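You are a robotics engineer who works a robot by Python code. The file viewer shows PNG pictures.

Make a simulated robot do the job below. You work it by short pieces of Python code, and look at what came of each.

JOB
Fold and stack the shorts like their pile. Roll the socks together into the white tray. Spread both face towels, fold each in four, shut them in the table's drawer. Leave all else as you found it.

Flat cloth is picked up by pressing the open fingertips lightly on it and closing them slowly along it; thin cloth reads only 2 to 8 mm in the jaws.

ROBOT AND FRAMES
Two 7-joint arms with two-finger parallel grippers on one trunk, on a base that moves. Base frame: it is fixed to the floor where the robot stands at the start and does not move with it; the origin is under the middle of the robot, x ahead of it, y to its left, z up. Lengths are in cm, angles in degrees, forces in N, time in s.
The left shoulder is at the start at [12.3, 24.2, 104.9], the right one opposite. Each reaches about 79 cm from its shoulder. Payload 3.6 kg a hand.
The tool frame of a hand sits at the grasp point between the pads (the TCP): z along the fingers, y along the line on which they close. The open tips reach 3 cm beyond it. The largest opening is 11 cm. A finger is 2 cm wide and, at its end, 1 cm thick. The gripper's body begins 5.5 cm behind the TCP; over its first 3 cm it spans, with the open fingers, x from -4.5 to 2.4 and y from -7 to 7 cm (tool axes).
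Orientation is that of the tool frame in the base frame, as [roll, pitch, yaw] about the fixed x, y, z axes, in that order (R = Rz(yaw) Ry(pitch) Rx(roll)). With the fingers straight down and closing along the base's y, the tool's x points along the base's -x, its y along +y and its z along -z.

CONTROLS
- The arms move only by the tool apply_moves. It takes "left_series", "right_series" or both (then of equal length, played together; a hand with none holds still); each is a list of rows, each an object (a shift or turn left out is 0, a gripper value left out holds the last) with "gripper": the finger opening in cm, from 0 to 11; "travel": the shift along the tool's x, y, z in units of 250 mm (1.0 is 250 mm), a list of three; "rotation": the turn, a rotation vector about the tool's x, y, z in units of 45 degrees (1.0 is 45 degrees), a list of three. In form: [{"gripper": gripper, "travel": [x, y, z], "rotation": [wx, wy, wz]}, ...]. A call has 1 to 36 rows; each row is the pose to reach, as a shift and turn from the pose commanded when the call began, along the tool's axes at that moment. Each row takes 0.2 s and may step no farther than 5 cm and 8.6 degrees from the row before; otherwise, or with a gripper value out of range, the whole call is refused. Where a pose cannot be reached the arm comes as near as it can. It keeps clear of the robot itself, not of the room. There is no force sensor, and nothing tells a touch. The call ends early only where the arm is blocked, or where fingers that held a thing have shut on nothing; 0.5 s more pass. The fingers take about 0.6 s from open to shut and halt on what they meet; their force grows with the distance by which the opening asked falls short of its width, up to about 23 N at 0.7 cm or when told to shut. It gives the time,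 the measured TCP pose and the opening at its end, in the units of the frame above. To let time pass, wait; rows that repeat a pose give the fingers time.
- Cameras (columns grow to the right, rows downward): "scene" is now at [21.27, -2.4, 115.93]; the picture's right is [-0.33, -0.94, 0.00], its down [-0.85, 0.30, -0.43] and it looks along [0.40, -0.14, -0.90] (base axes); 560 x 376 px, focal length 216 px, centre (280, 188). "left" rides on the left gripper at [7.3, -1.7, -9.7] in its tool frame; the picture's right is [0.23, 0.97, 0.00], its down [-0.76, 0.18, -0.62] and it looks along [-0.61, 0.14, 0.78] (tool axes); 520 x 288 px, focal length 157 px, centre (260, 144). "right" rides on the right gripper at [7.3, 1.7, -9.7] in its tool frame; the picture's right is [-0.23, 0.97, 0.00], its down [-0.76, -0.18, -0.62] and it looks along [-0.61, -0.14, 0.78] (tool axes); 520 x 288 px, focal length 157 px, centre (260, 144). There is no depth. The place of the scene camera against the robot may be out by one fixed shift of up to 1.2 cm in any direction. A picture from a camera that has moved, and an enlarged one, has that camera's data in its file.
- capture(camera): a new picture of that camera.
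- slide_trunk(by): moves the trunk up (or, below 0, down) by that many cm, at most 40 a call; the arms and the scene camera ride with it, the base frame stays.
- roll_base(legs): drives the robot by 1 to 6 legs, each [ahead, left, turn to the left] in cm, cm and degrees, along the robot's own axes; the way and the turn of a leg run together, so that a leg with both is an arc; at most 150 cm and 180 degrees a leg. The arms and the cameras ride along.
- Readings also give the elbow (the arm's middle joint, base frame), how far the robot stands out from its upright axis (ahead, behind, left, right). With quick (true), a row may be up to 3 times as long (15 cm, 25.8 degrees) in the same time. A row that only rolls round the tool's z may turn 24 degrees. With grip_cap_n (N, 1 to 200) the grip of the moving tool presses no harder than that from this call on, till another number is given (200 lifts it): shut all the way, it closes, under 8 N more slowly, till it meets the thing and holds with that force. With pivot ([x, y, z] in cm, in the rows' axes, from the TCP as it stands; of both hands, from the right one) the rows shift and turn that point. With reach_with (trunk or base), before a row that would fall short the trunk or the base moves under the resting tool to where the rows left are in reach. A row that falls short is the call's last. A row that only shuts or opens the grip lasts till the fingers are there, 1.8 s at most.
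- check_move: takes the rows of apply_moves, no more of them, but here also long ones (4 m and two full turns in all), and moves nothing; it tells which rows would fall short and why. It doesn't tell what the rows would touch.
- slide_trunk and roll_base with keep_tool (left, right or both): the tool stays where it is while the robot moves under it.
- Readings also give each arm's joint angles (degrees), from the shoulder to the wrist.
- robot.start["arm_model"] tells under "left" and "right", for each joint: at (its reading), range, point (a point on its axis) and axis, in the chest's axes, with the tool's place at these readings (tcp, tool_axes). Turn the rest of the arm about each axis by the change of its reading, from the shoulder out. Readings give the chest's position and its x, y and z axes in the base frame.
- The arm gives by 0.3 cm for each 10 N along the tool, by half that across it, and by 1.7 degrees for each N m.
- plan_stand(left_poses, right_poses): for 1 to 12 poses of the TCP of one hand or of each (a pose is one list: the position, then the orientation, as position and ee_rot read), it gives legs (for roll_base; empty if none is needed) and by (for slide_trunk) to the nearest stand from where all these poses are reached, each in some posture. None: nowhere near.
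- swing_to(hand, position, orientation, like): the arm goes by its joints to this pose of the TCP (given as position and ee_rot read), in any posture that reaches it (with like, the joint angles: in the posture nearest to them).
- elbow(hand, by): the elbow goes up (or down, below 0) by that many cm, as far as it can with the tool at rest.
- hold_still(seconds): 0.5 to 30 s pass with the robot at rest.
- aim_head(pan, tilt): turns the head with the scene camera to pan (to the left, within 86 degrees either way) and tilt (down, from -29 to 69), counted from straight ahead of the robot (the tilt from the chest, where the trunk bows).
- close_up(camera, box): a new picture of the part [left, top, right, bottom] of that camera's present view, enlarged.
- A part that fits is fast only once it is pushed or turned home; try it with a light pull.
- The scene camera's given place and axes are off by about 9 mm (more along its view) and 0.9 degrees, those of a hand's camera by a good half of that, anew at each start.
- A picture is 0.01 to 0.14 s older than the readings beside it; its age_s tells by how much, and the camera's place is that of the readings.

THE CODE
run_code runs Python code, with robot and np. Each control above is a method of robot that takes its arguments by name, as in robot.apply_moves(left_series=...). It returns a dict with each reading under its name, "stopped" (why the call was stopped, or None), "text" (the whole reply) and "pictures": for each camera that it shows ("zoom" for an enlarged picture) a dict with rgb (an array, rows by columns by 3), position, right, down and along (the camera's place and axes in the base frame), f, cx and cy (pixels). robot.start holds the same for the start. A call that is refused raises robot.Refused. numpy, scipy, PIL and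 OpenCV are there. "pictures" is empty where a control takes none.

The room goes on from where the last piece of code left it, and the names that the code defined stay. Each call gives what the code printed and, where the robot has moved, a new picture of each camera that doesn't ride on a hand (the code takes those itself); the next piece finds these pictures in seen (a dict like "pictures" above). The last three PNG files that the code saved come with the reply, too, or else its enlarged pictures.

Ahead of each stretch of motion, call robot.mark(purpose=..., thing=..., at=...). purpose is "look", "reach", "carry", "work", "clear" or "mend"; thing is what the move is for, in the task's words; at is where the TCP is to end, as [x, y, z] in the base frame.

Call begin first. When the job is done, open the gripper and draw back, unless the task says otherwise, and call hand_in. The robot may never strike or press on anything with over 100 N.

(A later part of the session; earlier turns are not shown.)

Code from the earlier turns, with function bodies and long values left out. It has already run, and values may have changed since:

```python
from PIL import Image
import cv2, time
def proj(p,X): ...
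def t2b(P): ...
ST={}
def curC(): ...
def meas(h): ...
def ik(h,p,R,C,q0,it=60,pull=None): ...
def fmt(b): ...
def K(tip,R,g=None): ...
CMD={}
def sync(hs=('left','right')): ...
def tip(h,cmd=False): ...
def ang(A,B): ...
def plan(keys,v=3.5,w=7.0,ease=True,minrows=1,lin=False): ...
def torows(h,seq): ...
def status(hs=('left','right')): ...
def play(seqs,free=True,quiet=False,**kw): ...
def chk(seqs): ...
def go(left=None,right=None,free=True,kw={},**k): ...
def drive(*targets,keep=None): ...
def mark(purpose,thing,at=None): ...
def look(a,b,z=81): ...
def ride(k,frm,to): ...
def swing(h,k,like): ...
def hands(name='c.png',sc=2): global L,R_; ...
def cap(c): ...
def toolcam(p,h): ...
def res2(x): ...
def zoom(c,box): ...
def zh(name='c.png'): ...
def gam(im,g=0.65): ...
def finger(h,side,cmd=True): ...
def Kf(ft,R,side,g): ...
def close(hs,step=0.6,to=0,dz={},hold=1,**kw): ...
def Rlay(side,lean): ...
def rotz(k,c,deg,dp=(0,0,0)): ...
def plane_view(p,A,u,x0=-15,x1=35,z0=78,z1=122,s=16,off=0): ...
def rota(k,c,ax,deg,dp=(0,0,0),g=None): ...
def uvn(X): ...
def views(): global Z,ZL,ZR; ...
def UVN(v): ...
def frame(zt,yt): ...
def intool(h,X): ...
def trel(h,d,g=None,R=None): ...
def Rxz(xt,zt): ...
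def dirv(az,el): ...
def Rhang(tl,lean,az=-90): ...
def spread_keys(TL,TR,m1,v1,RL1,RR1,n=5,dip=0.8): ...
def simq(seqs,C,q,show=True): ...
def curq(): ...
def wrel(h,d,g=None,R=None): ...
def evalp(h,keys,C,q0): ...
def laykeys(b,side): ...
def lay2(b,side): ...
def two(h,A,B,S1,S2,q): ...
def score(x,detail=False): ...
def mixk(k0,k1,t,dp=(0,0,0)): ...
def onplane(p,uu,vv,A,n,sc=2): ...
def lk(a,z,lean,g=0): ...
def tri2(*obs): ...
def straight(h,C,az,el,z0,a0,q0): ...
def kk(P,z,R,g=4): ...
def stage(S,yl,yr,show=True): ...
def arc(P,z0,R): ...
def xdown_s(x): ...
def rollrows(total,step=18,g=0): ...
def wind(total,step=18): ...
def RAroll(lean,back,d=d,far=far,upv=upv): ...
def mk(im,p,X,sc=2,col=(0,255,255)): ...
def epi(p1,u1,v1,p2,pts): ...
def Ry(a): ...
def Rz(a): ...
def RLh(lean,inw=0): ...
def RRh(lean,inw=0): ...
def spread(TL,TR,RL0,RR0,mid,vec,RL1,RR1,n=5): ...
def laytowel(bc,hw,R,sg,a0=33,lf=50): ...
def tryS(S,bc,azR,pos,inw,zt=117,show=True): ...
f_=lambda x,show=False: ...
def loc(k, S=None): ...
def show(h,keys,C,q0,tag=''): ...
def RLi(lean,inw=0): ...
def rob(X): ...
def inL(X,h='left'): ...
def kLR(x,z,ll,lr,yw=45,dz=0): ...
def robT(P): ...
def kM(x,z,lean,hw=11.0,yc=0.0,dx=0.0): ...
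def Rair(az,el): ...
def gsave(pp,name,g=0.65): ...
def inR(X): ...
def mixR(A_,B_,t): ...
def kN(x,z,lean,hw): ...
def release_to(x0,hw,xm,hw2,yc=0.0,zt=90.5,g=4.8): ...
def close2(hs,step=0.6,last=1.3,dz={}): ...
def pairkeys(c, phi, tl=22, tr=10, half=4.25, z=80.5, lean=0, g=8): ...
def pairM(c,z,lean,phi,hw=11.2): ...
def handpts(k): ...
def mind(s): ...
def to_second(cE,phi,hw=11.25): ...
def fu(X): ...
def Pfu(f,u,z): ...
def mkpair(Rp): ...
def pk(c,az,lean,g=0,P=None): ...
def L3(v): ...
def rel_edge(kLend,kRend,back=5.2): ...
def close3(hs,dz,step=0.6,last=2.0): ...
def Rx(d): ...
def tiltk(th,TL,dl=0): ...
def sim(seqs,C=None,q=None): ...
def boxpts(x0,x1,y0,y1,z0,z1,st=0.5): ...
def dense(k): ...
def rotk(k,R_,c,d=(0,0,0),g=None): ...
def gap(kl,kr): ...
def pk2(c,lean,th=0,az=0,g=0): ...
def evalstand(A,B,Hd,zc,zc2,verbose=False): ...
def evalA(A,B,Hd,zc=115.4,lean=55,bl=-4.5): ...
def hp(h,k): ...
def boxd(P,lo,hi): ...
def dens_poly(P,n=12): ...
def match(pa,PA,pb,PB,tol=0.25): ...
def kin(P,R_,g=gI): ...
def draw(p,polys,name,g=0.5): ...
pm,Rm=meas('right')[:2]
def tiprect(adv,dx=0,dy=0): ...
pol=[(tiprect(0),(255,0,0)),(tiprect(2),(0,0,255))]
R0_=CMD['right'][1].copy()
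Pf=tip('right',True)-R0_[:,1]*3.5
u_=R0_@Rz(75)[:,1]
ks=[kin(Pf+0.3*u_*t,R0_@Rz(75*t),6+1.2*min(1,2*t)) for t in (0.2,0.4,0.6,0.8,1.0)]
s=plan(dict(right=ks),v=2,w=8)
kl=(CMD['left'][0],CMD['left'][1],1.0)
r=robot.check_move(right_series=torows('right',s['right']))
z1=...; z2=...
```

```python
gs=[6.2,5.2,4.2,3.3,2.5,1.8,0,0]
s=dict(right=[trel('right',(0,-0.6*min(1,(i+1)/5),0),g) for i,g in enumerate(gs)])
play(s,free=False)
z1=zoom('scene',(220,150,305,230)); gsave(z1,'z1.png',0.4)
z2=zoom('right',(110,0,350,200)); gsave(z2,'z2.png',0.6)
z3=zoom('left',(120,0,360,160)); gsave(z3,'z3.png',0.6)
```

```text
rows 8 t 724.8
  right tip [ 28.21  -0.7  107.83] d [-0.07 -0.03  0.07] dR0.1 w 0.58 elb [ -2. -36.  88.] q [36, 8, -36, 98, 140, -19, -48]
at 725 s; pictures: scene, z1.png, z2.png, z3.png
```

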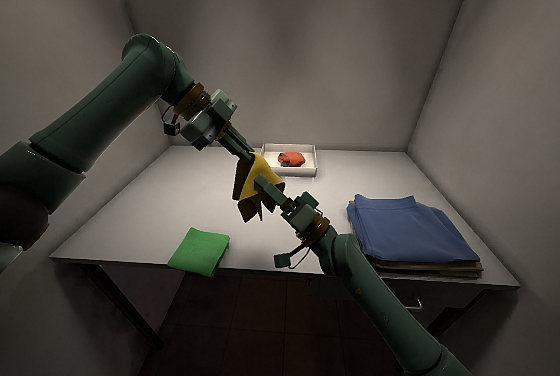

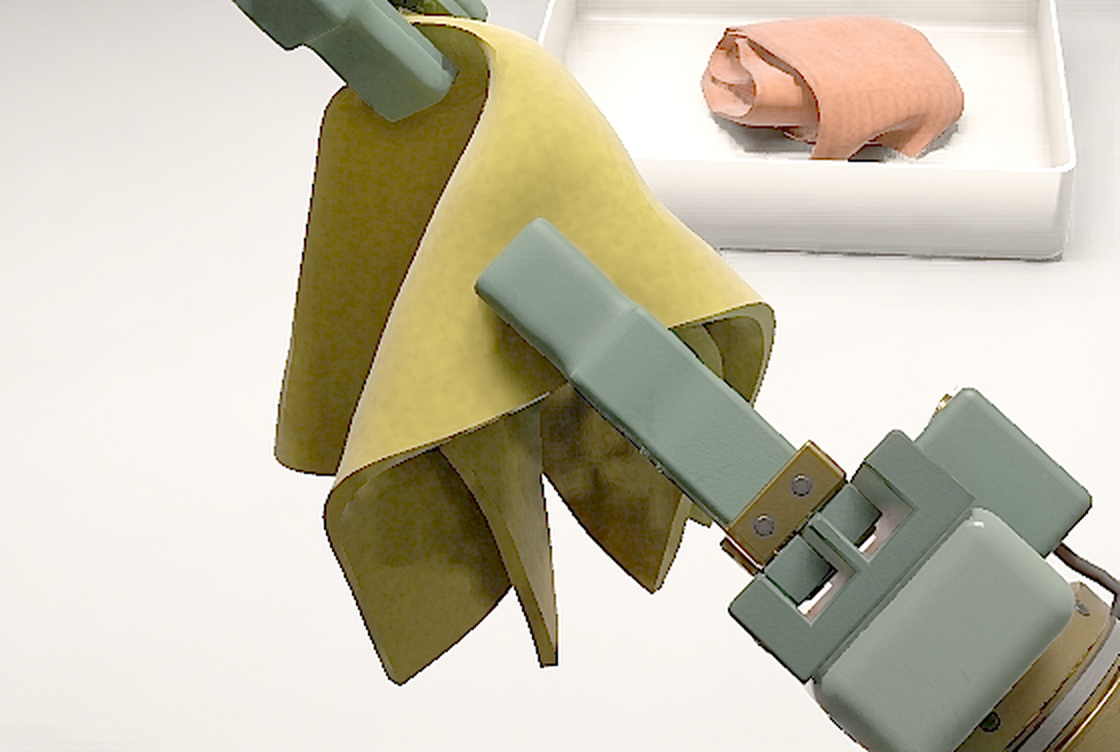

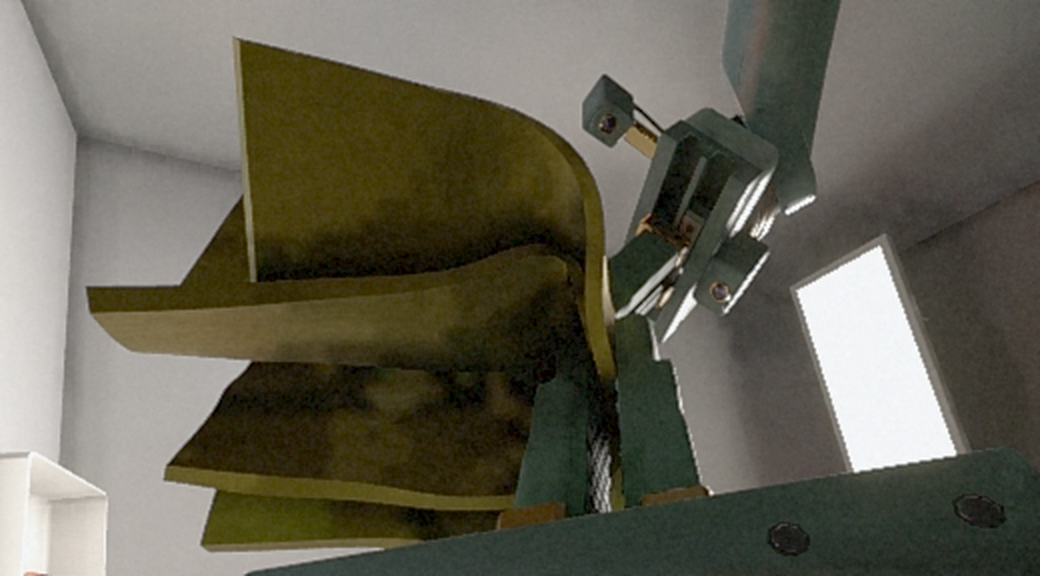

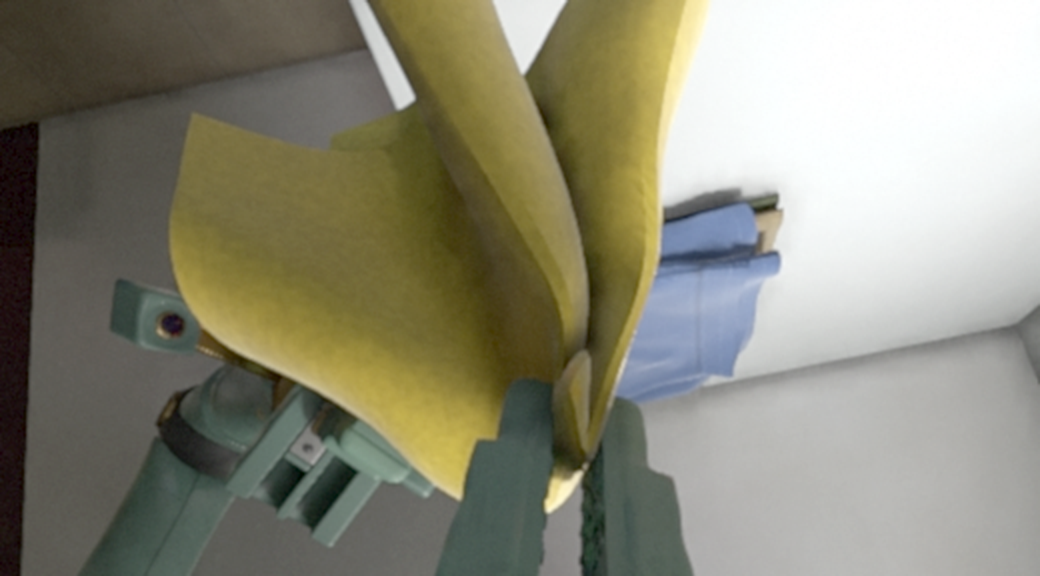

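```python
for nm,a_,b_ in (('outer near',(400,685),(236,38)),('inner near',(548,665),(88,290)),('inner far',(655,592),(166,470)),('outer far',(708,523),(205,548))):
    A=tri2((z1,)+a_,(z2,)+b_); print(nm,A[0].round(1),A[1],inR(A[0]))
print(CMD['right'][1].round(2)); print(inR(tip('left')))
pm,Rm=meas('right')[:2]
print('edge at clamp',inR(onplane(z1,565,385,pm,Rm[:,1])),inR(onplane(z1,672,328,pm,Rm[:,1])))
def Ryz(y_,z_):
    z_=np.array(z_,float); z_/=np.linalg.norm(z_); y_=np.array(y_,float); y_-=z_*(y_@z_); y_/=np.linalg.norm(y_); return np.stack([np.cross(y_,z_),y_,z_],1)
for azr,el,TRe in ((65,5,(28.5,-3,105.5)),(60,8,(28.5,-3,105.5)),(70,5,(29,-3,105))):
    Rr=Ryz((0,0,1),dirv(azr,el)); TRe=np.array(TRe,float)
    kr=K(TRe,Rr,0); kl=K(TRe+6.9*dirv(azr,0)+[0,0,-1.8],Rz(azr-90)@RLh(15,34),0)
    show('right',[kr],curC(),ST['right_joint angles']); q=show('left',[kl],curC(),ST['left_joint angles'])
    km=K(TRe+2.9*dirv(azr,0)+[0,0,-3.3],Rz(azr-90)@RLh(10,0),6.5); show('left',[km],curC(),q); print(gap(kl,kr),gap(km,kr))
```

```text
outer near [24.   1.2 99. ] [0.12 0.12] [ 8.3  -3.13 -1.57]
inner near [26.5 -1.5 97.3] [0.24 0.24] [ 6.1  -5.95 -3.42]
inner far [28.8 -3.7 97.8] [0.32 0.32] [ 3.19 -7.21 -3.9 ]
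outer far [31.2 -4.9 98.1] [0.25 0.25] [ 0.97 -8.69 -3.63]
[[-0.54 -0.73  0.42]
 [ 0.64 -0.03  0.76]
 [-0.54  0.69  0.48]]
[-1.58 -2.68  7.49]
edge at clamp [ 0.85 -0.   -0.13] [-1.56 -0.   -0.96]
    right 0 err0.0 marg7 elb [  7. -49. 102.] b[-49,-39] [ 69.  37. -73. 108. 157.   5.  -4.]
    left 0 err0.0 marg25 elb [  7.  27. 111.] b[27,27] [  89.   26.  -55.   66.  139. -115.  -44.]
    left 0 err0.0 marg31 elb [  9.  23. 116.] b[23,27] [ 101.   18.  -74.   81.  123. -121.  -16.]
5.9166829741447176 2.4731426195410524
    right 0 err0.0 marg2 elb [  5. -48.  99.] b[-48,-39] [ 61.  34. -65. 110. 162.  11. -19.]
    left 0 err0.0 marg22 elb [  8.  26. 112.] b[26,27] [  91.   22.  -55.   59.  142. -120.  -48.]
    left 0 err0.0 marg29 elb [  9.  23. 116.] b[23,26] [ 100.   18.  -73.   80.  123. -121.  -22.]
5.812052849507163 2.5422707789340633
    right 0 err0.0 marg6 elb [  7. -48. 102.] b[-48,-40] [ 69.  36. -71. 102. 158.  -6.   1.]
    left 0 err0.0 marg29 elb [  7.  28. 110.] b[28,28] [  88.   28.  -55.   71.  135. -111.  -40.]
    left 0 err0.0 marg34 elb [  9.  23. 116.] b[23,28] [ 101.   18.  -75.   80.  122. -120.  -12.]
5.916682974144717 2.4731426195410515
at 725 s; pictures: none, as the robot has not moved
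```

```python
azr,el=70,6; TRe=np.array((29,-3,105.5))
Rr=Ryz((0,0,1),dirv(azr,el))
kr=K(TRe,Rr,0); kl=K(TRe+6.7*dirv(azr,0)+[0,0,-1.5],Rz(azr-90)@RLh(15,34),0)
s=plan(dict(left=[kl],right=[kr]),v=1.6,w=6); sim(s)
print([round(float(np.linalg.norm((a[0]+3*a[1][:,2])-(b[0]+3*b[1][:,2]))),1) for a,b in zip(s['left'],s['right'])],[round(gap(a,b),1) for a,b in zip(s['left'],s['right'])])
r=robot.check_move(**{h+'_series':torows(h,x) for h,x in s.items()}); print(r['text'][:300])
if 'every row is in reach' in r['text']:
    mark('mend','yellow face towel',kr[0]); play(s,free=False)
    z1=zoom('scene',(215,150,305,235)); gsave(z1,'z1.png',0.4)
    z2=zoom('right',(90,0,350,220)); gsave(z2,'z2.png',0.6)
    z3=zoom('left',(120,0,360,160)); gsave(z3,'z3.png',0.6)
```

```text
left max elbow b 28 min 27, minz 111 maxerr 0.0 minmarg 28
   right max elbow b -36 min -48, minz 88 maxerr 0.0 minmarg 2
[5.4, 5.3, 5.3, 5.3, 5.5, 5.7, 6.0, 6.4, 6.7, 6.9] [np.float64(3.3), np.float64(3.4), np.float64(3.6), np.float64(3.8), np.float64(4.0), np.float64(4.4), np.float64(4.8), np.float64(5.2), np.float64(5.5), np.float64(5.7)]
every row is in reach
rows 10 t 727.5
  left tip [ 31.21   3.06 104.11] d [-0.07 -0.23  0.11] dR0.3 w 0.85 elb [  7.  28. 111.] q [89, 28, -55, 71, 136, -111, -39]
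  right tip [ 28.96  -2.85 105.55] d [-0.03  0.15  0.05] dR0.3 w 0.58 elb [  6. -48. 101.] q [66, 34, -66, 102, 140, -8, 18]
at 728 s; pictures: scene, z1.png, z2.png, z3.png
```

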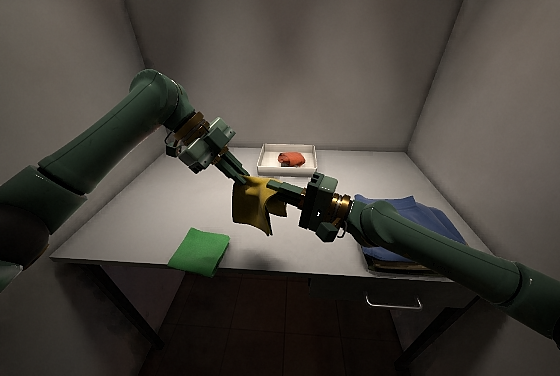

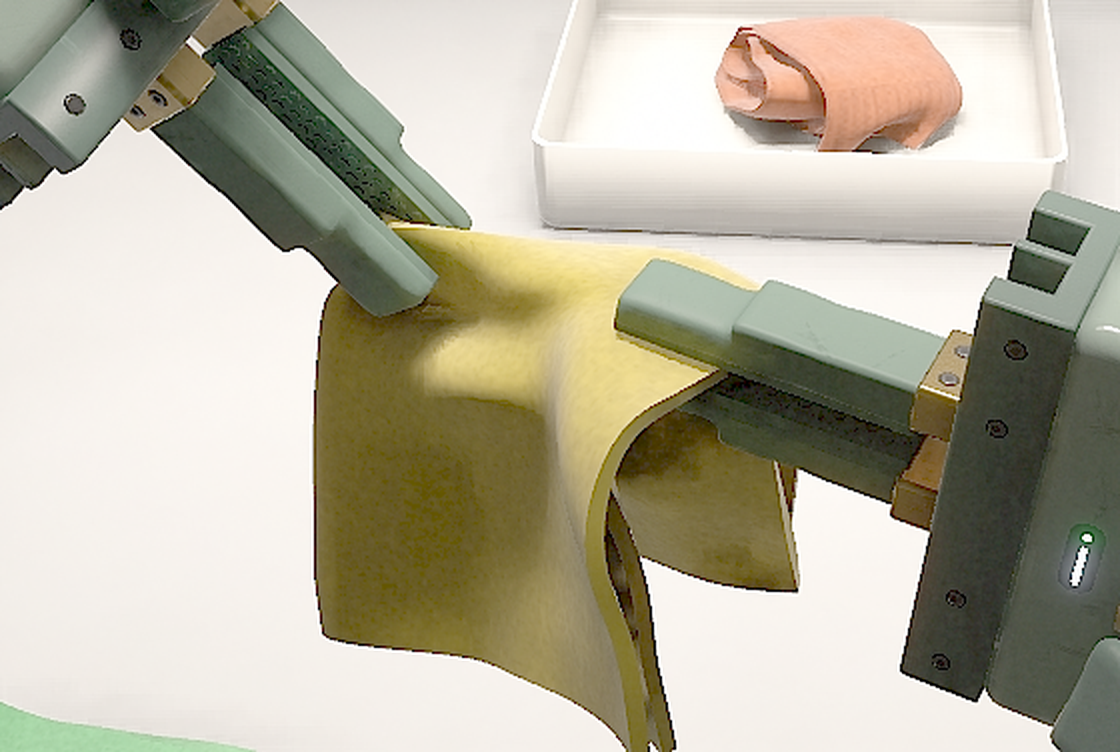

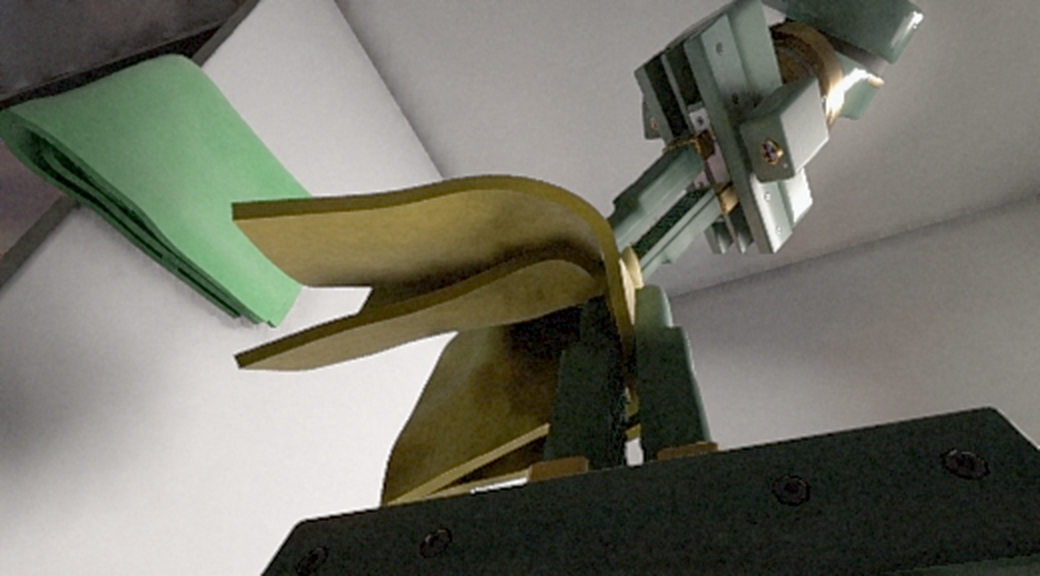

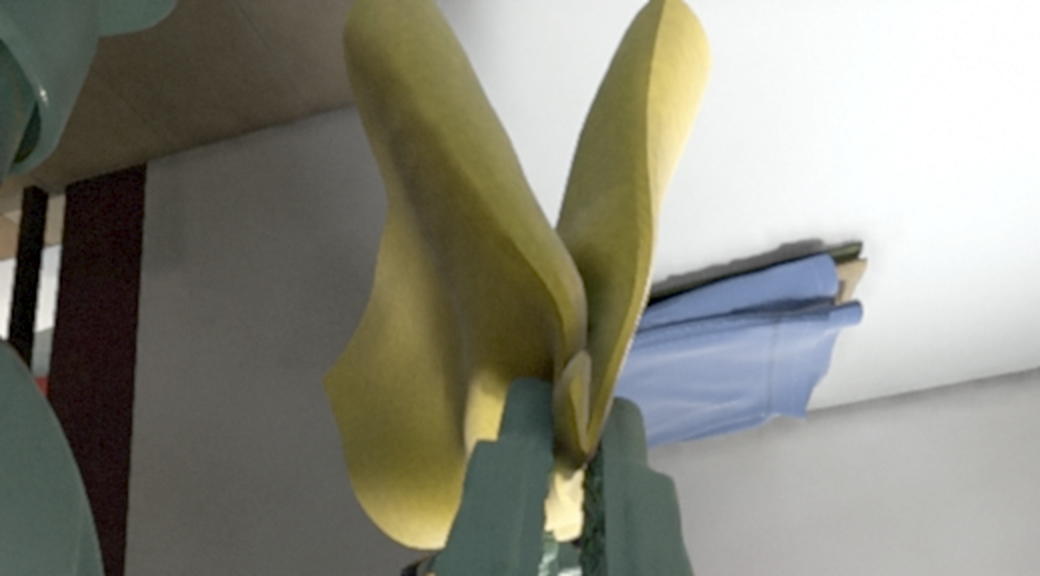

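```python
e_=dirv(azr,0); TR=tip('right')
RLm=Rz(azr-90)@RLh(8,20)
k1=wrel('left',(0,0,0),3.5)
k2=K(TR+5.6*e_+[0,0,-2.0],mixR(CMD['left'][1],RLm,0.4),7.0)
k3=K(TR+3.6*e_+[0,0,-3.6],RLm,7.5)
s=plan(dict(left=[k1,k2,k3]),v=1.5,w=6); sim(s)
kr=(CMD['right'][0],CMD['right'][1],0.6); print([round(gap(k,kr),1) for k in s['left']])
mark('mend','yellow face towel',k3[0]); play(s,free=False)
z1=zoom('scene',(215,150,315,245)); gsave(z1,'z1.png',0.4)
z2=zoom('right',(90,0,350,220)); gsave(z2,'z2.png',0.6)
z3=zoom('left',(120,0,380,200)); gsave(z3,'z3.png',0.6)
```

```text
left max elbow b 28 min 25, minz 111 maxerr 0.0 minmarg 29
[np.float64(5.7), np.float64(5.8), np.float64(5.3), np.float64(4.6), np.float64(4.0), np.float64(3.8)]
rows 6 t 730.3
  left tip [ 30.13   0.55 101.91] d [-0.07  0.01 -0.03] dR0.2 w 7.48 elb [  8.  26. 113.] q [94, 23, -65, 74, 131, -116, -26]
at 731 s; pictures: scene, z1.png, z2.png, z3.png
```

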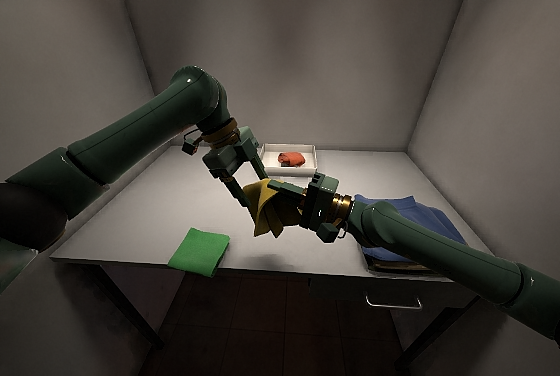

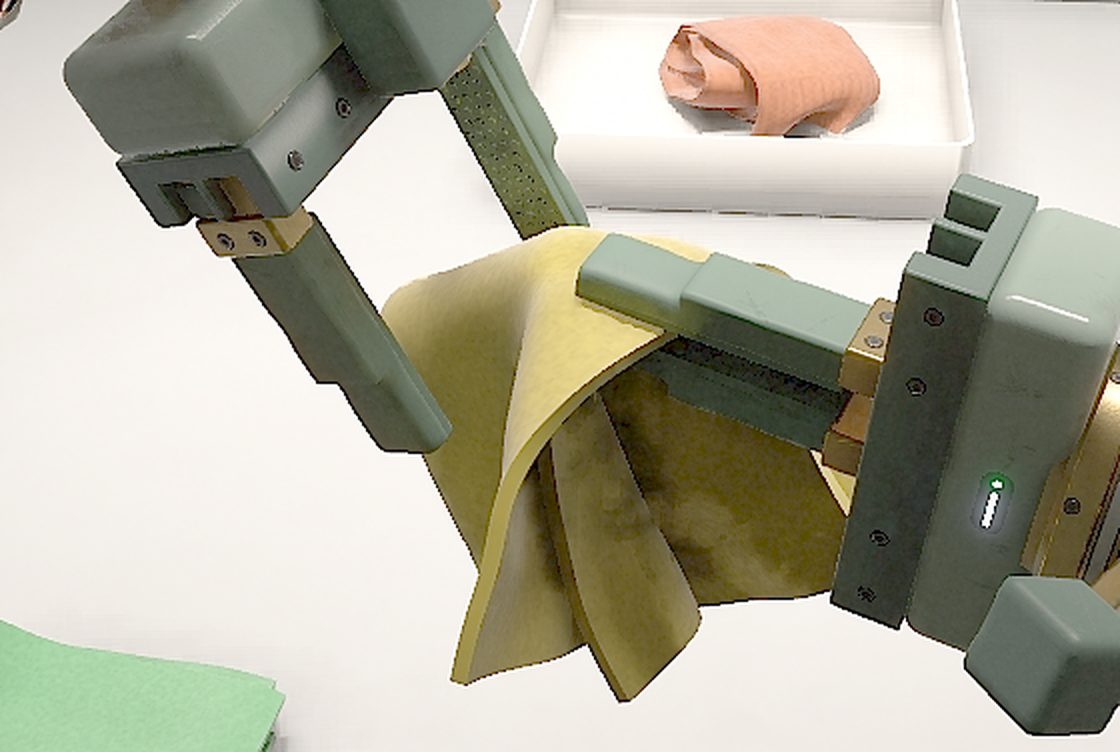

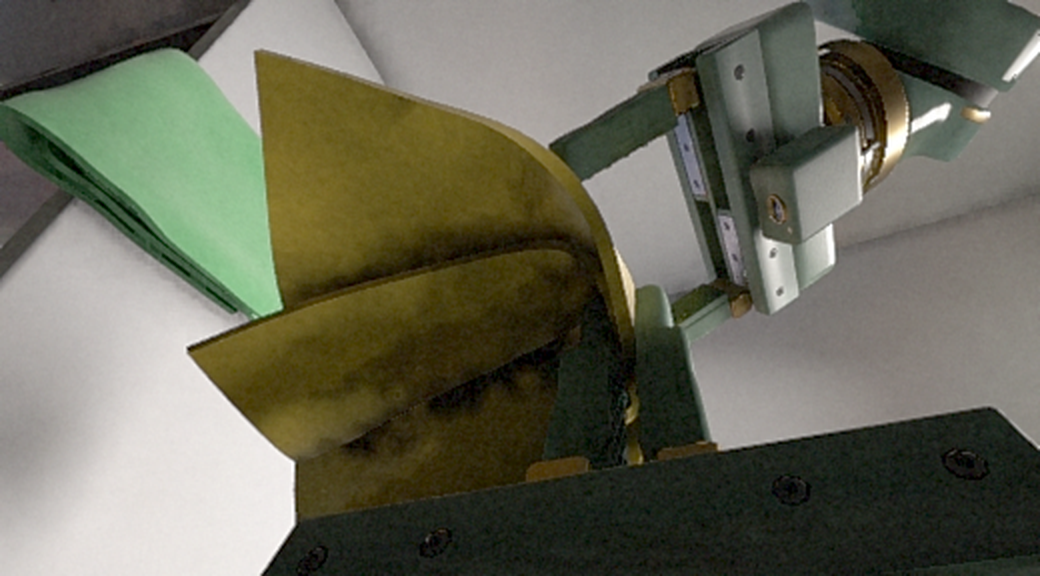

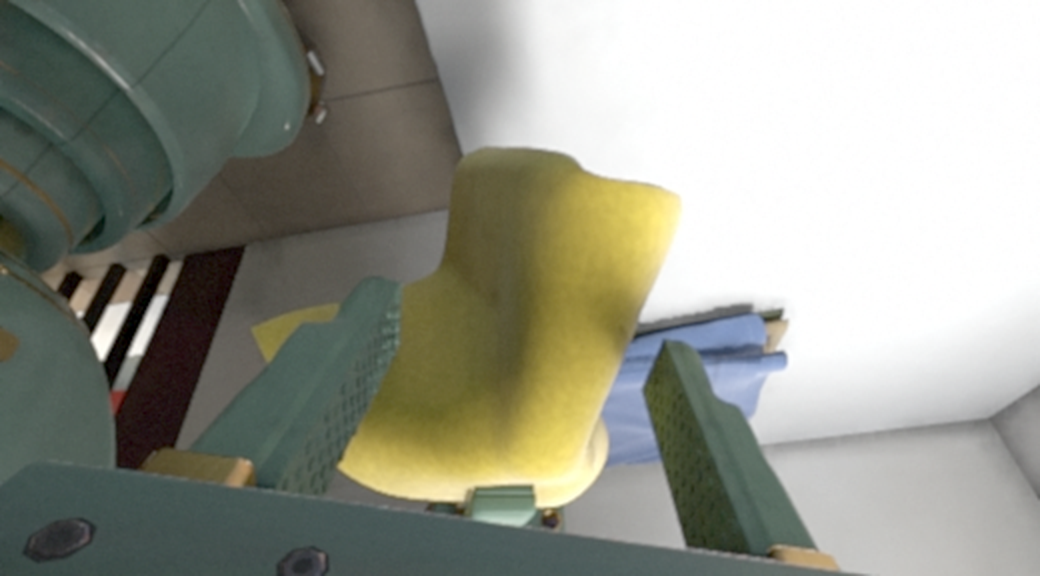

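```python
pm,Rm=meas('right')[:2]
for off in (-2.5,0,2.5):
    print('plane x=',off,[inR(onplane(z1,u,v,pm+Rm[:,0]*off,Rm[:,0])).round(1).tolist() for u,v in ((545,231),(480,257),(410,285),(384,310),(425,455))])
for b_ in ((462,160),(500,147),(560,153),(680,200)):
    A=tri2((z1,390,297),(z3,)+b_); print(b_,inR(A[0]),A[1])
A=tri2((z1,458,684),(z2,257,51),(z3,252,328)); print('outer near',inR(A[0]),A[1])
A=tri2((z1,624,701),(z2,188,349)); print('inner near',inR(A[0]),A[1])
print('left tip',inR(tip('left')))
z3b=zoom('left',(190,40,320,190)); gsave(z3b,'z3.png',1.1)
z1b=zoom('scene',(235,170,285,215)); gsave(z1b,'z1.png',0.6)
```

```text
plane x= -2.5 [[-2.5, -0.9, 5.2], [-2.5, -2.6, 7.3], [-2.5, -4.6, 9.7], [-2.5, -6.0, 10.6], [-2.5, -11.6, 9.2]]
plane x= 0 [[0.0, 1.2, 4.0], [-0.0, -0.4, 5.9], [-0.0, -2.3, 8.1], [-0.0, -3.6, 9.0], [-0.0, -8.7, 7.7]]
plane x= 2.5 [[2.5, 3.3, 2.7], [2.5, 1.8, 4.5], [2.5, 0.1, 6.6], [2.5, -1.1, 7.4], [2.5, -5.9, 6.2]]
(462, 160) [ 1.02 -4.12 10.06] [1.89 1.89]
(500, 147) [ 0.39 -4.61 10.28] [1.73 1.73]
(560, 153) [-0.63 -5.16 10.41] [1.28 1.28]
(680, 200) [-2.73 -5.59 10.54] [0.04 0.04]
outer near [ 9.05 -6.13  1.77] [0.46 0.18 0.47]
inner near [ 4.28 -9.99 -1.21] [0.16 0.16]
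left tip [ 0.18 -3.97  6.33]
at 731 s; pictures: z3.png, z1.png
```

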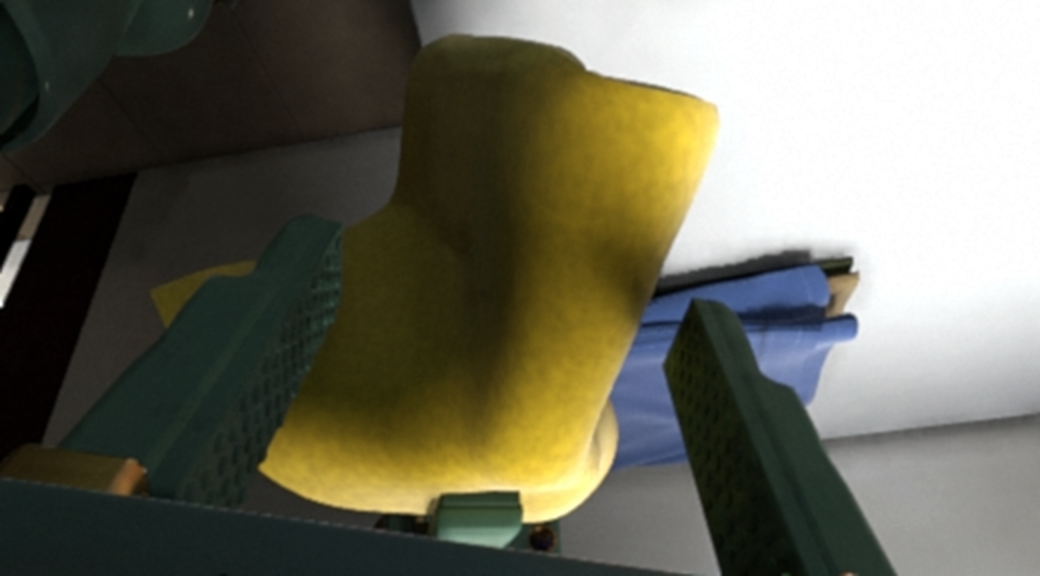

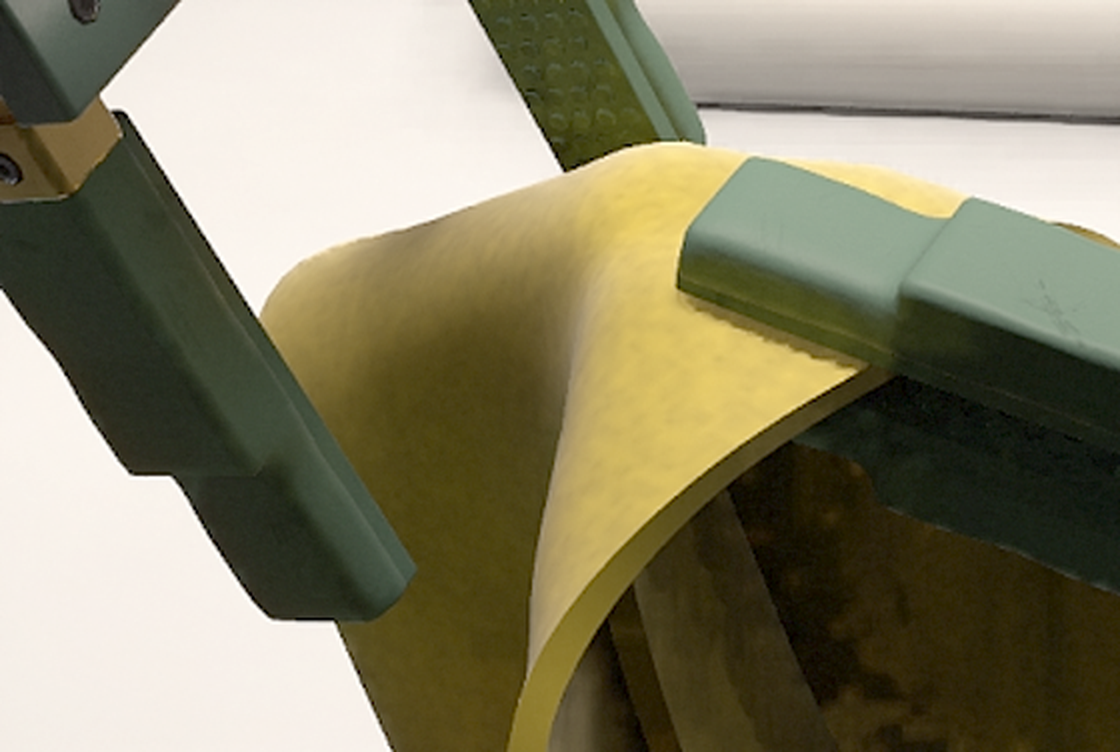

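```python
Tg=pm+Rm@np.array([-0.8,-4.9,4.4]); RLg=Rz(-28)@RLh(8,31)
print(Tg.round(1),(Rm.T@RLg).round(2))
s=plan(dict(left=[K(Tg,RLg,6.5)]),v=1.2,w=5)
s['left']+=[K(Tg,RLg,g) for g in (5.6,4.7,3.8,3.0)]
sim(s); print([round(gap(k,kr),1) for k in s['left']],round(gap(K(Tg,RLg,1.1),kr),1))
mark('mend','yellow face towel',K(Tg,RLg)[0]); play(s,free=False)
z1=zoom('scene',(215,150,315,245)); gsave(z1,'z1.png',0.4)
z2=zoom('right',(90,0,350,220)); gsave(z2,'z2.png',0.6)
z3=zoom('left',(120,0,380,200)); gsave(z3,'z3.png',0.9)
```

```text
[ 30.4  -1.5 100.8] [[-0.19 -0.98 -0.04]
 [-0.59  0.15 -0.79]
 [ 0.78 -0.12 -0.61]]
   left max elbow b 25 min 23, minz 111 maxerr 0.0 minmarg 26
[np.float64(3.6), np.float64(3.4), np.float64(3.2), np.float64(3.1), np.float64(3.1), np.float64(2.7), np.float64(2.4), np.float64(2.2), np.float64(2.0)] 1.9
rows 9 t 734.1
  left tip [ 30.39  -1.52 100.83] d [-0.04 -0.02  0.04] dR0.1 w 2.75 elb [  9.  23. 112.] q [90, 18, -60, 62, 138, -118, -40]
at 735 s; pictures: scene, z1.png, z2.png, z3.png
```

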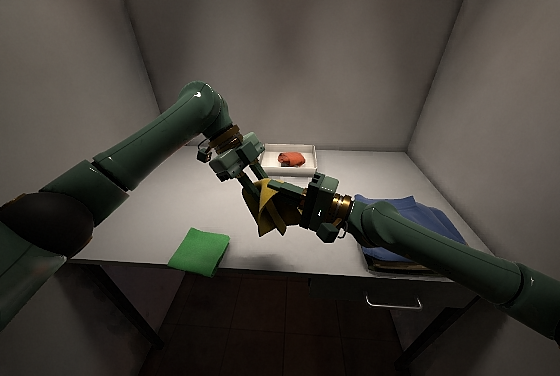

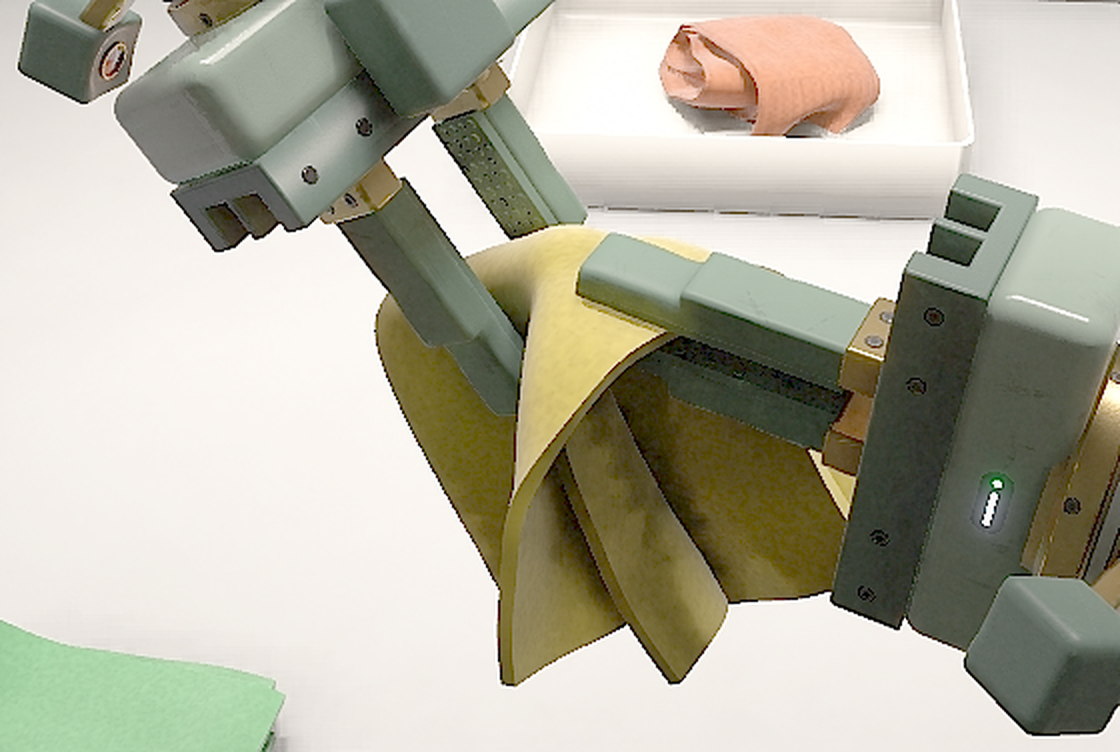

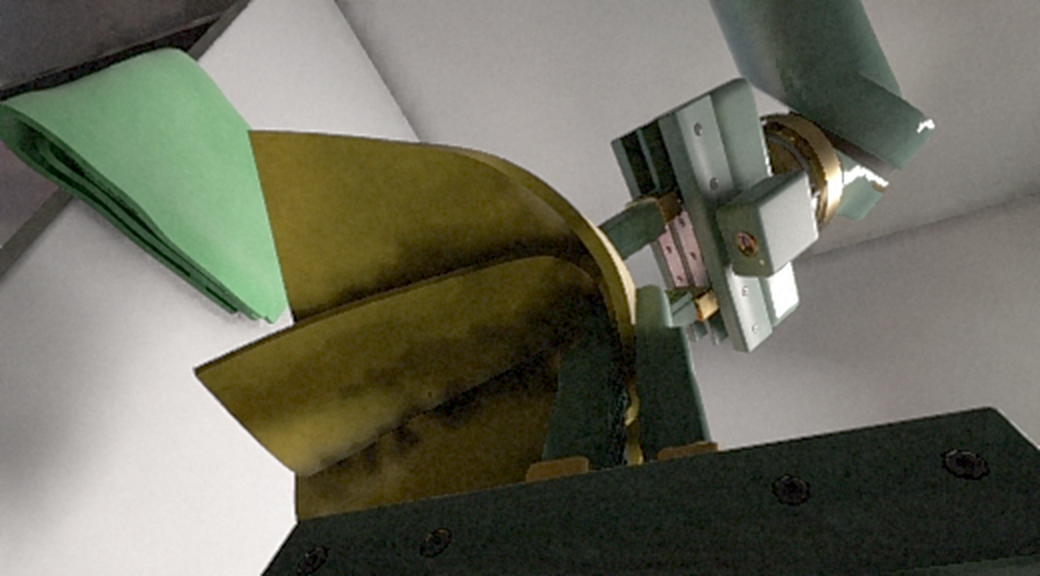

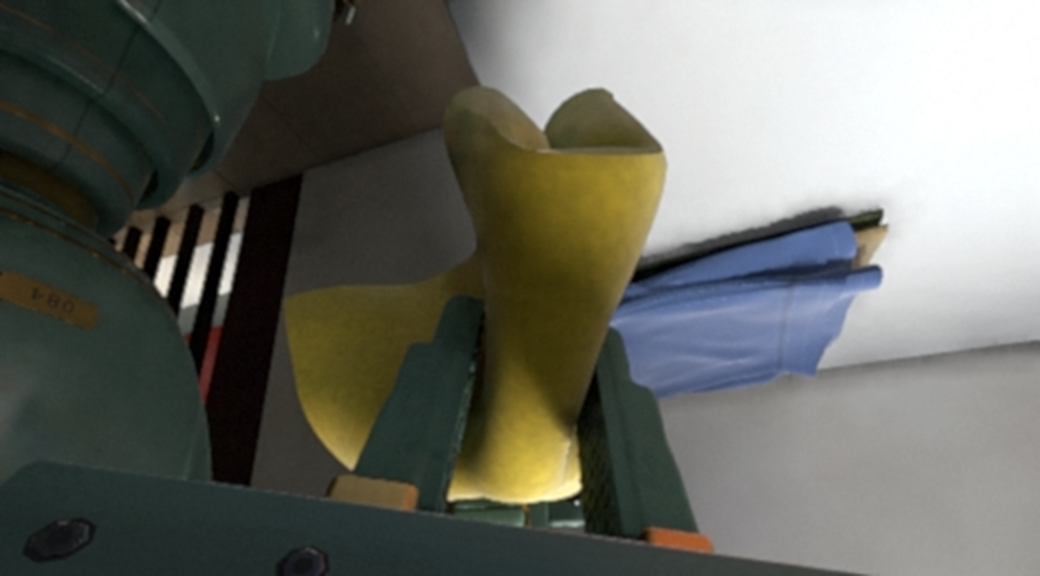

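```python
s=dict(left=[K(Tg+RLg@np.array([0,0,0.2]),RLg,g) for g in (2.2,0,0)])
play(s,free=False)
z1=zoom('scene',(215,150,315,245)); gsave(z1,'z1.png',0.4)
z3=zoom('left',(120,0,380,200)); gsave(z3,'z3.png',0.8)
```

```text
rows 3 t 738.5
  left tip [ 30.35  -1.64 100.69] d [-0.06 -0.03  0.06] dR0.3 w 1.16 elb [  9.  23. 111.] q [90, 18, -60, 63, 138, -117, -40]
at 739 s; pictures: scene, z1.png, z3.png
```

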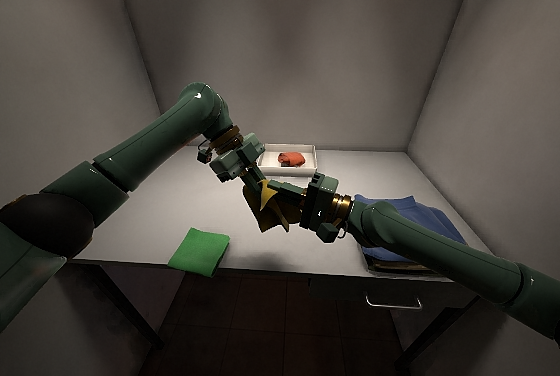

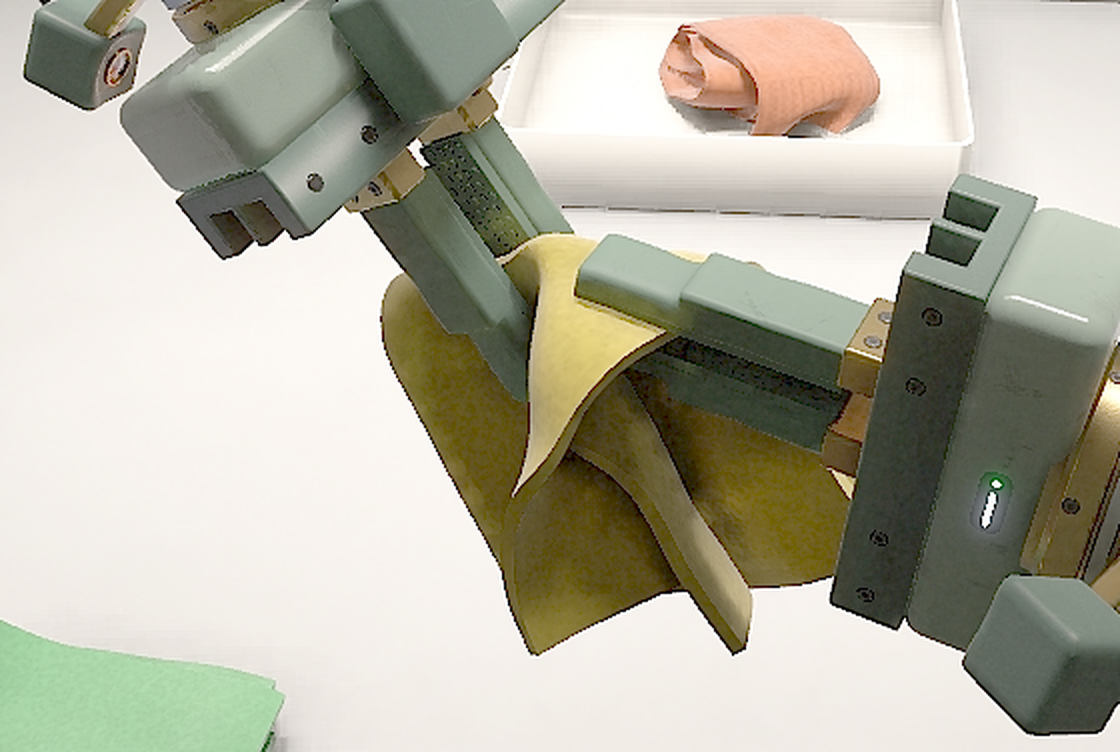

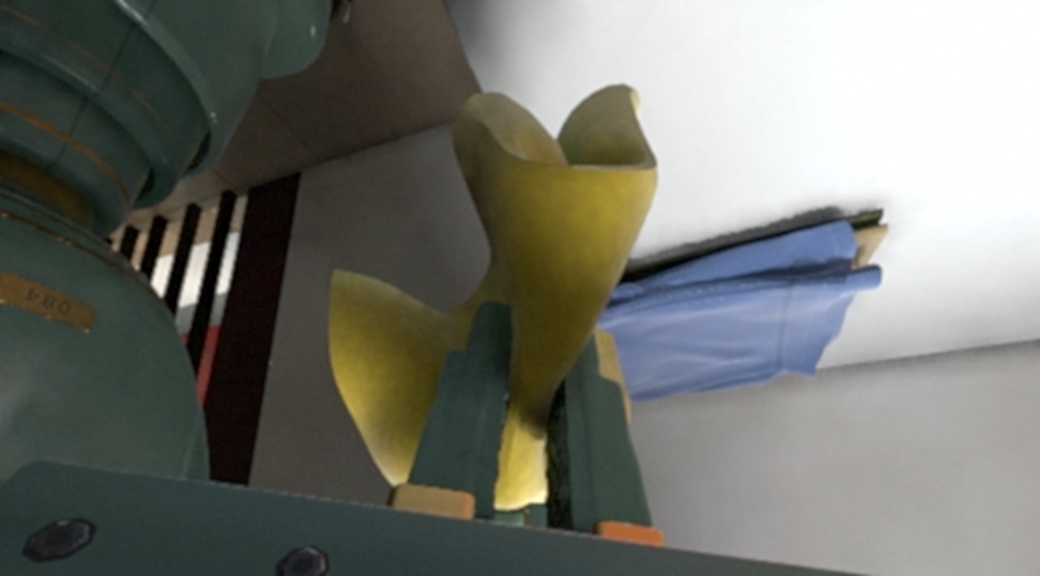

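```python
C1=curC(); qR=np.array(ST['right_joint angles']); R0_=CMD['right'][1].copy(); T0=tip('right',True)
for nm,RHd in (('camL55',RLh(55)),('camL70',RLh(70)),('camR55',RRh(55))):
    ks=[K(T0-5.5*R0_[:,2],R0_,3),K((22,-20,99),mixR(R0_,RHd,0.35),4),K((17,-32,85),mixR(R0_,RHd,0.8),4),K((18.5,-36.5,76),RHd,4),K((23.9,-36.5,72),RHd,4),K((11,-36.5,72),RHd,4),K((-2,-36.5,72),RHd,4)]
    print(nm); show('right',ks,C1,qR)
```

```text
camL55
    right 0 err0.0 marg22 elb [  3. -52. 100.] b[-52,-50] [ 58.  43. -59. 109. 142. -13.  17.]
    right 1 err0.0 marg8 elb [ -4. -62. 109.] b[-62,-55] [ 70.  70. -88. 136. 142.  29.   7.]
    right 2 err0.0 marg3 elb [ -8. -63. 107.] b[-63,-62] [ 56.  75. -98. 141. 132.  69.  -6.]
    right 3 err0.0 marg8 elb [ -6. -61. 103.] b[-62,-61] [ 52.  66. -99. 126. 135.  79.  -6.]
    right 4 err0.0 marg24 elb [ -3. -58. 101.] b[-60,-58] [ 54.  58. -98. 111. 140.  69.  -1.]
    right 5 err0.0 marg18 elb [ -8. -60. 101.] b[-60,-59] [  41.   64. -104.  126.  117.   87.   -1.]
    right 6 err0.0 marg14 elb [-13. -61.  99.] b[-61,-61] [  23.   64. -110.  130.   88.  106.   -5.]
camL70
    right 0 err0.0 marg22 elb [  3. -52. 100.] b[-52,-50] [ 58.  43. -59. 109. 142. -13.  17.]
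    right 1 err0.0 marg10 elb [ -6. -61. 105.] b[-61,-55] [ 52.  68. -72. 134. 132.  27.   9.]
    right 2 err0.0 marg7 elb [-11. -62. 103.] b[-62,-62] [ 28.  71. -77. 135. 109.  69.  -1.]
    right 3 err0.0 marg14 elb [-11. -60.  98.] b[-62,-60] [ 25.  61. -77. 119. 109.  78.  -2.]
    right 4 err0.0 marg32 elb [ -9. -57.  96.] b[-59,-57] [ 30.  54. -77. 104. 113.  69.   5.]
    right 5 err0.0 marg28 elb [-14. -59.  97.] b[-59,-58] [ 15.  59. -80. 116.  93.  86.   3.]
    right 6 err0.0 marg26 elb [-20. -59.  97.] b[-60,-59] [ -2.  59. -85. 118.  69. 102.  -0.]
camR55
    right 0 err0.0 marg22 elb [  3. -52. 100.] b[-52,-50] [ 58.  43. -59. 109. 142. -13.  17.]
    right 1 err0.0 marg23 elb [ -2. -61. 111.] b[-61,-54] [ 81.  67. -79. 121. 118. -37.  22.]
    right 2 err0.0 marg2 elb [ -7. -63. 110.] b[-63,-61] [ 71.  75. -94. 142.  38. -66.  38.]
    right 3 err0.0 marg5 elb [ -5. -60. 104.] b[-62,-60] [  55.   65. -103.  127.   -0.  -80.   41.]
    right 4 err0.0 marg25 elb [ -3. -58. 102.] b[-59,-58] [  58.   58. -103.  111.   -1.  -70.   40.]
    right 5 err0.0 marg18 elb [ -8. -60. 101.] b[-60,-59] [  43.   64. -107.  126.  -12.  -88.   51.]
    right 6 err0.0 marg14 elb [-13. -61.  99.] b[-61,-60] [  25.   63. -112.  130.  -24. -107.   63.]
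at 739 s; pictures: none, as the robot has not moved
```

```python
print('shoulder',ik('right',CMD['right'][0],CMD['right'][1],C1,qR)[2][1].round(1))
for nm,RHd in (('camL55',RLh(55)),('camL70',RLh(70)),('camR55',RRh(55)),('camR70',RRh(70))):
    kH=K((23.9,-36.5,72),RHd,4)
    for q0 in ([20,20,-20,90,100,50,-20],[20,20,-20,90,-60,-50,0],[20,30,-40,95,60,50,30],[20,30,-40,95,-100,-50,-30],[10,10,0,90,0,40,90],[10,10,0,90,0,40,-90]):
        q,e,pts=ik('right',kH[0],kH[1],C1,q0,it=120,pull=q0)
        if e<0.3:
            e2=evalp('right',[K((-2,-36.5,72),RHd,4)],C1,q)
            print(nm,q.round(0),'elb',pts[3].round(0),'->',e2['q'].round(0),e2['o'][-1][2].round(0),'err%.1f marg%.0f bmin%.0f'%(e2['err'],e2['marg'],e2['bmin']))
```

```text
shoulder [-17.7 -34.1 115.2]
camL55 [  8.  46. -37. 111. 147.  56. -34.] elb [-15. -55.  92.] -> [-42.  50. -32. 130.  97.  61.  -7.] [-32. -58. 100.] err0.0 marg14 bmin-58
camL55 [  41.   58.  -81.  111.   -3.  -66. -152.] elb [ -6. -58.  99.] -> [   8.   65.  -92.  130.  -31.  -97. -126.] [-17. -61.  99.] err0.0 marg14 bmin-61
camL55 [ 26.  56. -62. 111. 143.  62. -17.] elb [-10. -58.  97.] -> [-10.  64. -72. 130.  91.  88.  -5.] [-21. -61. 100.] err0.0 marg14 bmin-61
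camL55 [  41.   58.  -82.  111.   -3.  -66. -151.] elb [ -6. -58.  99.] -> [   8.   65.  -93.  130.  -31.  -98. -126.] [-17. -61.  99.] err0.0 marg14 bmin-61
camL55 [ -5.   4.   4. 111.  16. -48. 105.] elb [-23. -37.  84.] -> [-55.   1.   4. 130.   5. -11.  96.] [-45. -37. 100.] err0.0 marg11 bmin-37
camL55 [ -2.  31. -18. 111. 155.  50. -57.] elb [-20. -50.  88.] -> [-56.  13.  -2. 130. 127.  18. -35.] [-44. -43. 100.] err0.0 marg10 bmin-50
camL70 [ -2.  37. -29. 104. 119.  41. -14.] elb [-19. -52.  89.] -> [-46.  37. -25. 118.  65.  54.  17.] [-37. -53.  99.] err0.0 marg20 bmin-53
camL70 [  26.   53.  -71.  104.  -30.  -66. -140.] elb [-10. -57.  95.] -> [  -7.   58.  -79.  118.  -51.  -98. -119.] [-21. -59.  97.] err0.0 marg26 bmin-60
camL70 [ 12.  48. -51. 104. 114.  56.  -2.] elb [-14. -56.  93.] -> [-25.  54. -56. 118.  69.  83.   6.] [-27. -59.  98.] err0.0 marg26 bmin-59
camL70 [  24.   53.  -69.  104.  -31.  -65. -142.] elb [-10. -57.  95.] -> [  -9.   58.  -76.  118.  -52.  -97. -120.] [-22. -59.  97.] err0.0 marg26 bmin-60
camL70 [ -9.   4.   4. 104.   6. -17.  97.] elb [-25. -37.  85.] -> [-53.  -0.   4. 118.  -3.  18.  88.] [-44. -36.  99.] err0.0 marg13 bmin-37
camL70 [ -6.  28. -19. 104. 125.  32. -24.] elb [-22. -48.  88.] -> [-52.  23. -12. 118.  55.  35.  30.] [-41. -47.  99.] err0.0 marg14 bmin-48
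camR55 [ -4.  24. -12. 111. 159.  49. 112.] elb [-21. -47.  87.] -> [-56.   7.   1. 130. 144.  13. 127.] [-44. -40. 100.] err0.0 marg7 bmin-47
camR55 [  5.  43. -33. 111.  -2. -55. -10.] elb [-16. -54.  91.] -> [-46.  45. -26. 130. -53. -55.  21.] [-34. -56. 100.] err0.0 marg14 bmin-57
camR55 [ -5.  18.  -7. 111. 163.  48. 103.] elb [-22. -44.  86.] -> [-56.   5.   2. 130. 157.  12. 115.] [-45. -39. 100.] err0.0 marg3 bmin-44
camR55 [  5.  43. -32. 111.  -2. -54. -11.] elb [-16. -54.  91.] -> [-47.  44. -25. 130. -53. -53.  20.] [-35. -56. 100.] err0.0 marg14 bmin-56
camR55 [ -2.  31. -18. 111. 155.  50. 123.] elb [-20. -50.  88.] -> [-56.  13.  -2. 130. 127.  18. 145.] [-44. -43. 100.] err0.0 marg10 bmin-50
camR55 [ -5.   4.   4. 111.  16. -48. -75.] elb [-23. -37.  84.] -> [-55.   1.   4. 130.   5. -11. -84.] [-45. -37. 100.] err0.0 marg11 bmin-37
camR70 [  43.   55.  -94.  104.  114.   76. -171.] elb [ -5. -57.  98.] -> [ -49.   32.  -20.  118.   62.   46. -159.] [-39. -51.  99.] err1.4 marg1 bmin-58
camR70 [ -3.  34. -26. 104. -40. -38.   3.] elb [-20. -51.  89.] -> [-48.  34. -22. 118. -90. -50.  45.] [-38. -52.  99.] err0.0 marg18 bmin-52
camR70 [ -9.  13.  -4. 104. 150.  20. 123.] elb [-25. -41.  85.] -> [-52.  -9.  10. 118. 152. -21. 129.] [-44. -31.  98.] err0.0 marg12 bmin-41
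camR70 [ -4.  32. -23. 104. -40. -36.   0.] elb [-21. -50.  88.] -> [-49.  31. -19. 118. -94. -46.  46.] [-39. -51.  99.] err0.0 marg17 bmin-51
camR70 [ -6.  28. -18. 104. 125.  32. 156.] elb [-22. -48.  88.] -> [-50. -18.  17. 118. 132. -30. 150.] [-43. -27.  98.] err0.0 marg1 bmin-48
camR70 [ -9.   4.   4. 104.   6. -17. -83.] elb [-25. -37.  85.] -> [-53.  -0.   4. 118.  -3.  18. -92.] [-44. -36.  99.] err0.0 marg13 bmin-37
at 739 s; pictures: none, as the robot has not moved
```

```python
TLc=tip('left',True); RL_=CMD['left'][1].copy(); RLu=Rz(-28)@RLh(8,0)
kr=[K(T0+[0,0,-0.3],R0_,1.8),K(T0-2*R0_[:,2]+[0,0,-0.6],R0_,2.4),K(T0-5*R0_[:,2]+[0,0,-0.8],R0_,3),K(T0-9*R0_[:,2]+[-1.5,0,-3],R0_,3.5),K(T0-11.5*R0_[:,2]+[-2.5,0,-5.5],R0_,4)]
kl=[K(TLc,RL_,0),K(TLc,RL_,0),K(TLc,RL_,0),K(TLc+[0,0.5,-0.3],mixR(RL_,RLu,0.5),0),K(TLc+[0,1,-0.6],RLu,0)]
s=plan(dict(left=kl,right=kr),v=[0.8,1.3,1.8,2.2,2.2],w=6); sim(s)
print([round(gap(a,b),1) for a,b in zip(s['left'],s['right'])])
r=robot.check_move(**{h+'_series':torows(h,x) for h,x in s.items()}); print(r['text'][:300])
```

```text
left max elbow b 23 min 22, minz 111 maxerr 0.0 minmarg 26
   right max elbow b -48 min -55, minz 95 maxerr 0.0 minmarg 16
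[np.float64(1.6), np.float64(1.5), np.float64(2.6), np.float64(4.1), np.float64(5.9), np.float64(7.8), np.float64(9.8), np.float64(11.4), np.float64(12.2), np.float64(12.6), np.float64(12.7)]
every row is in reach
at 740 s; pictures: scene
```

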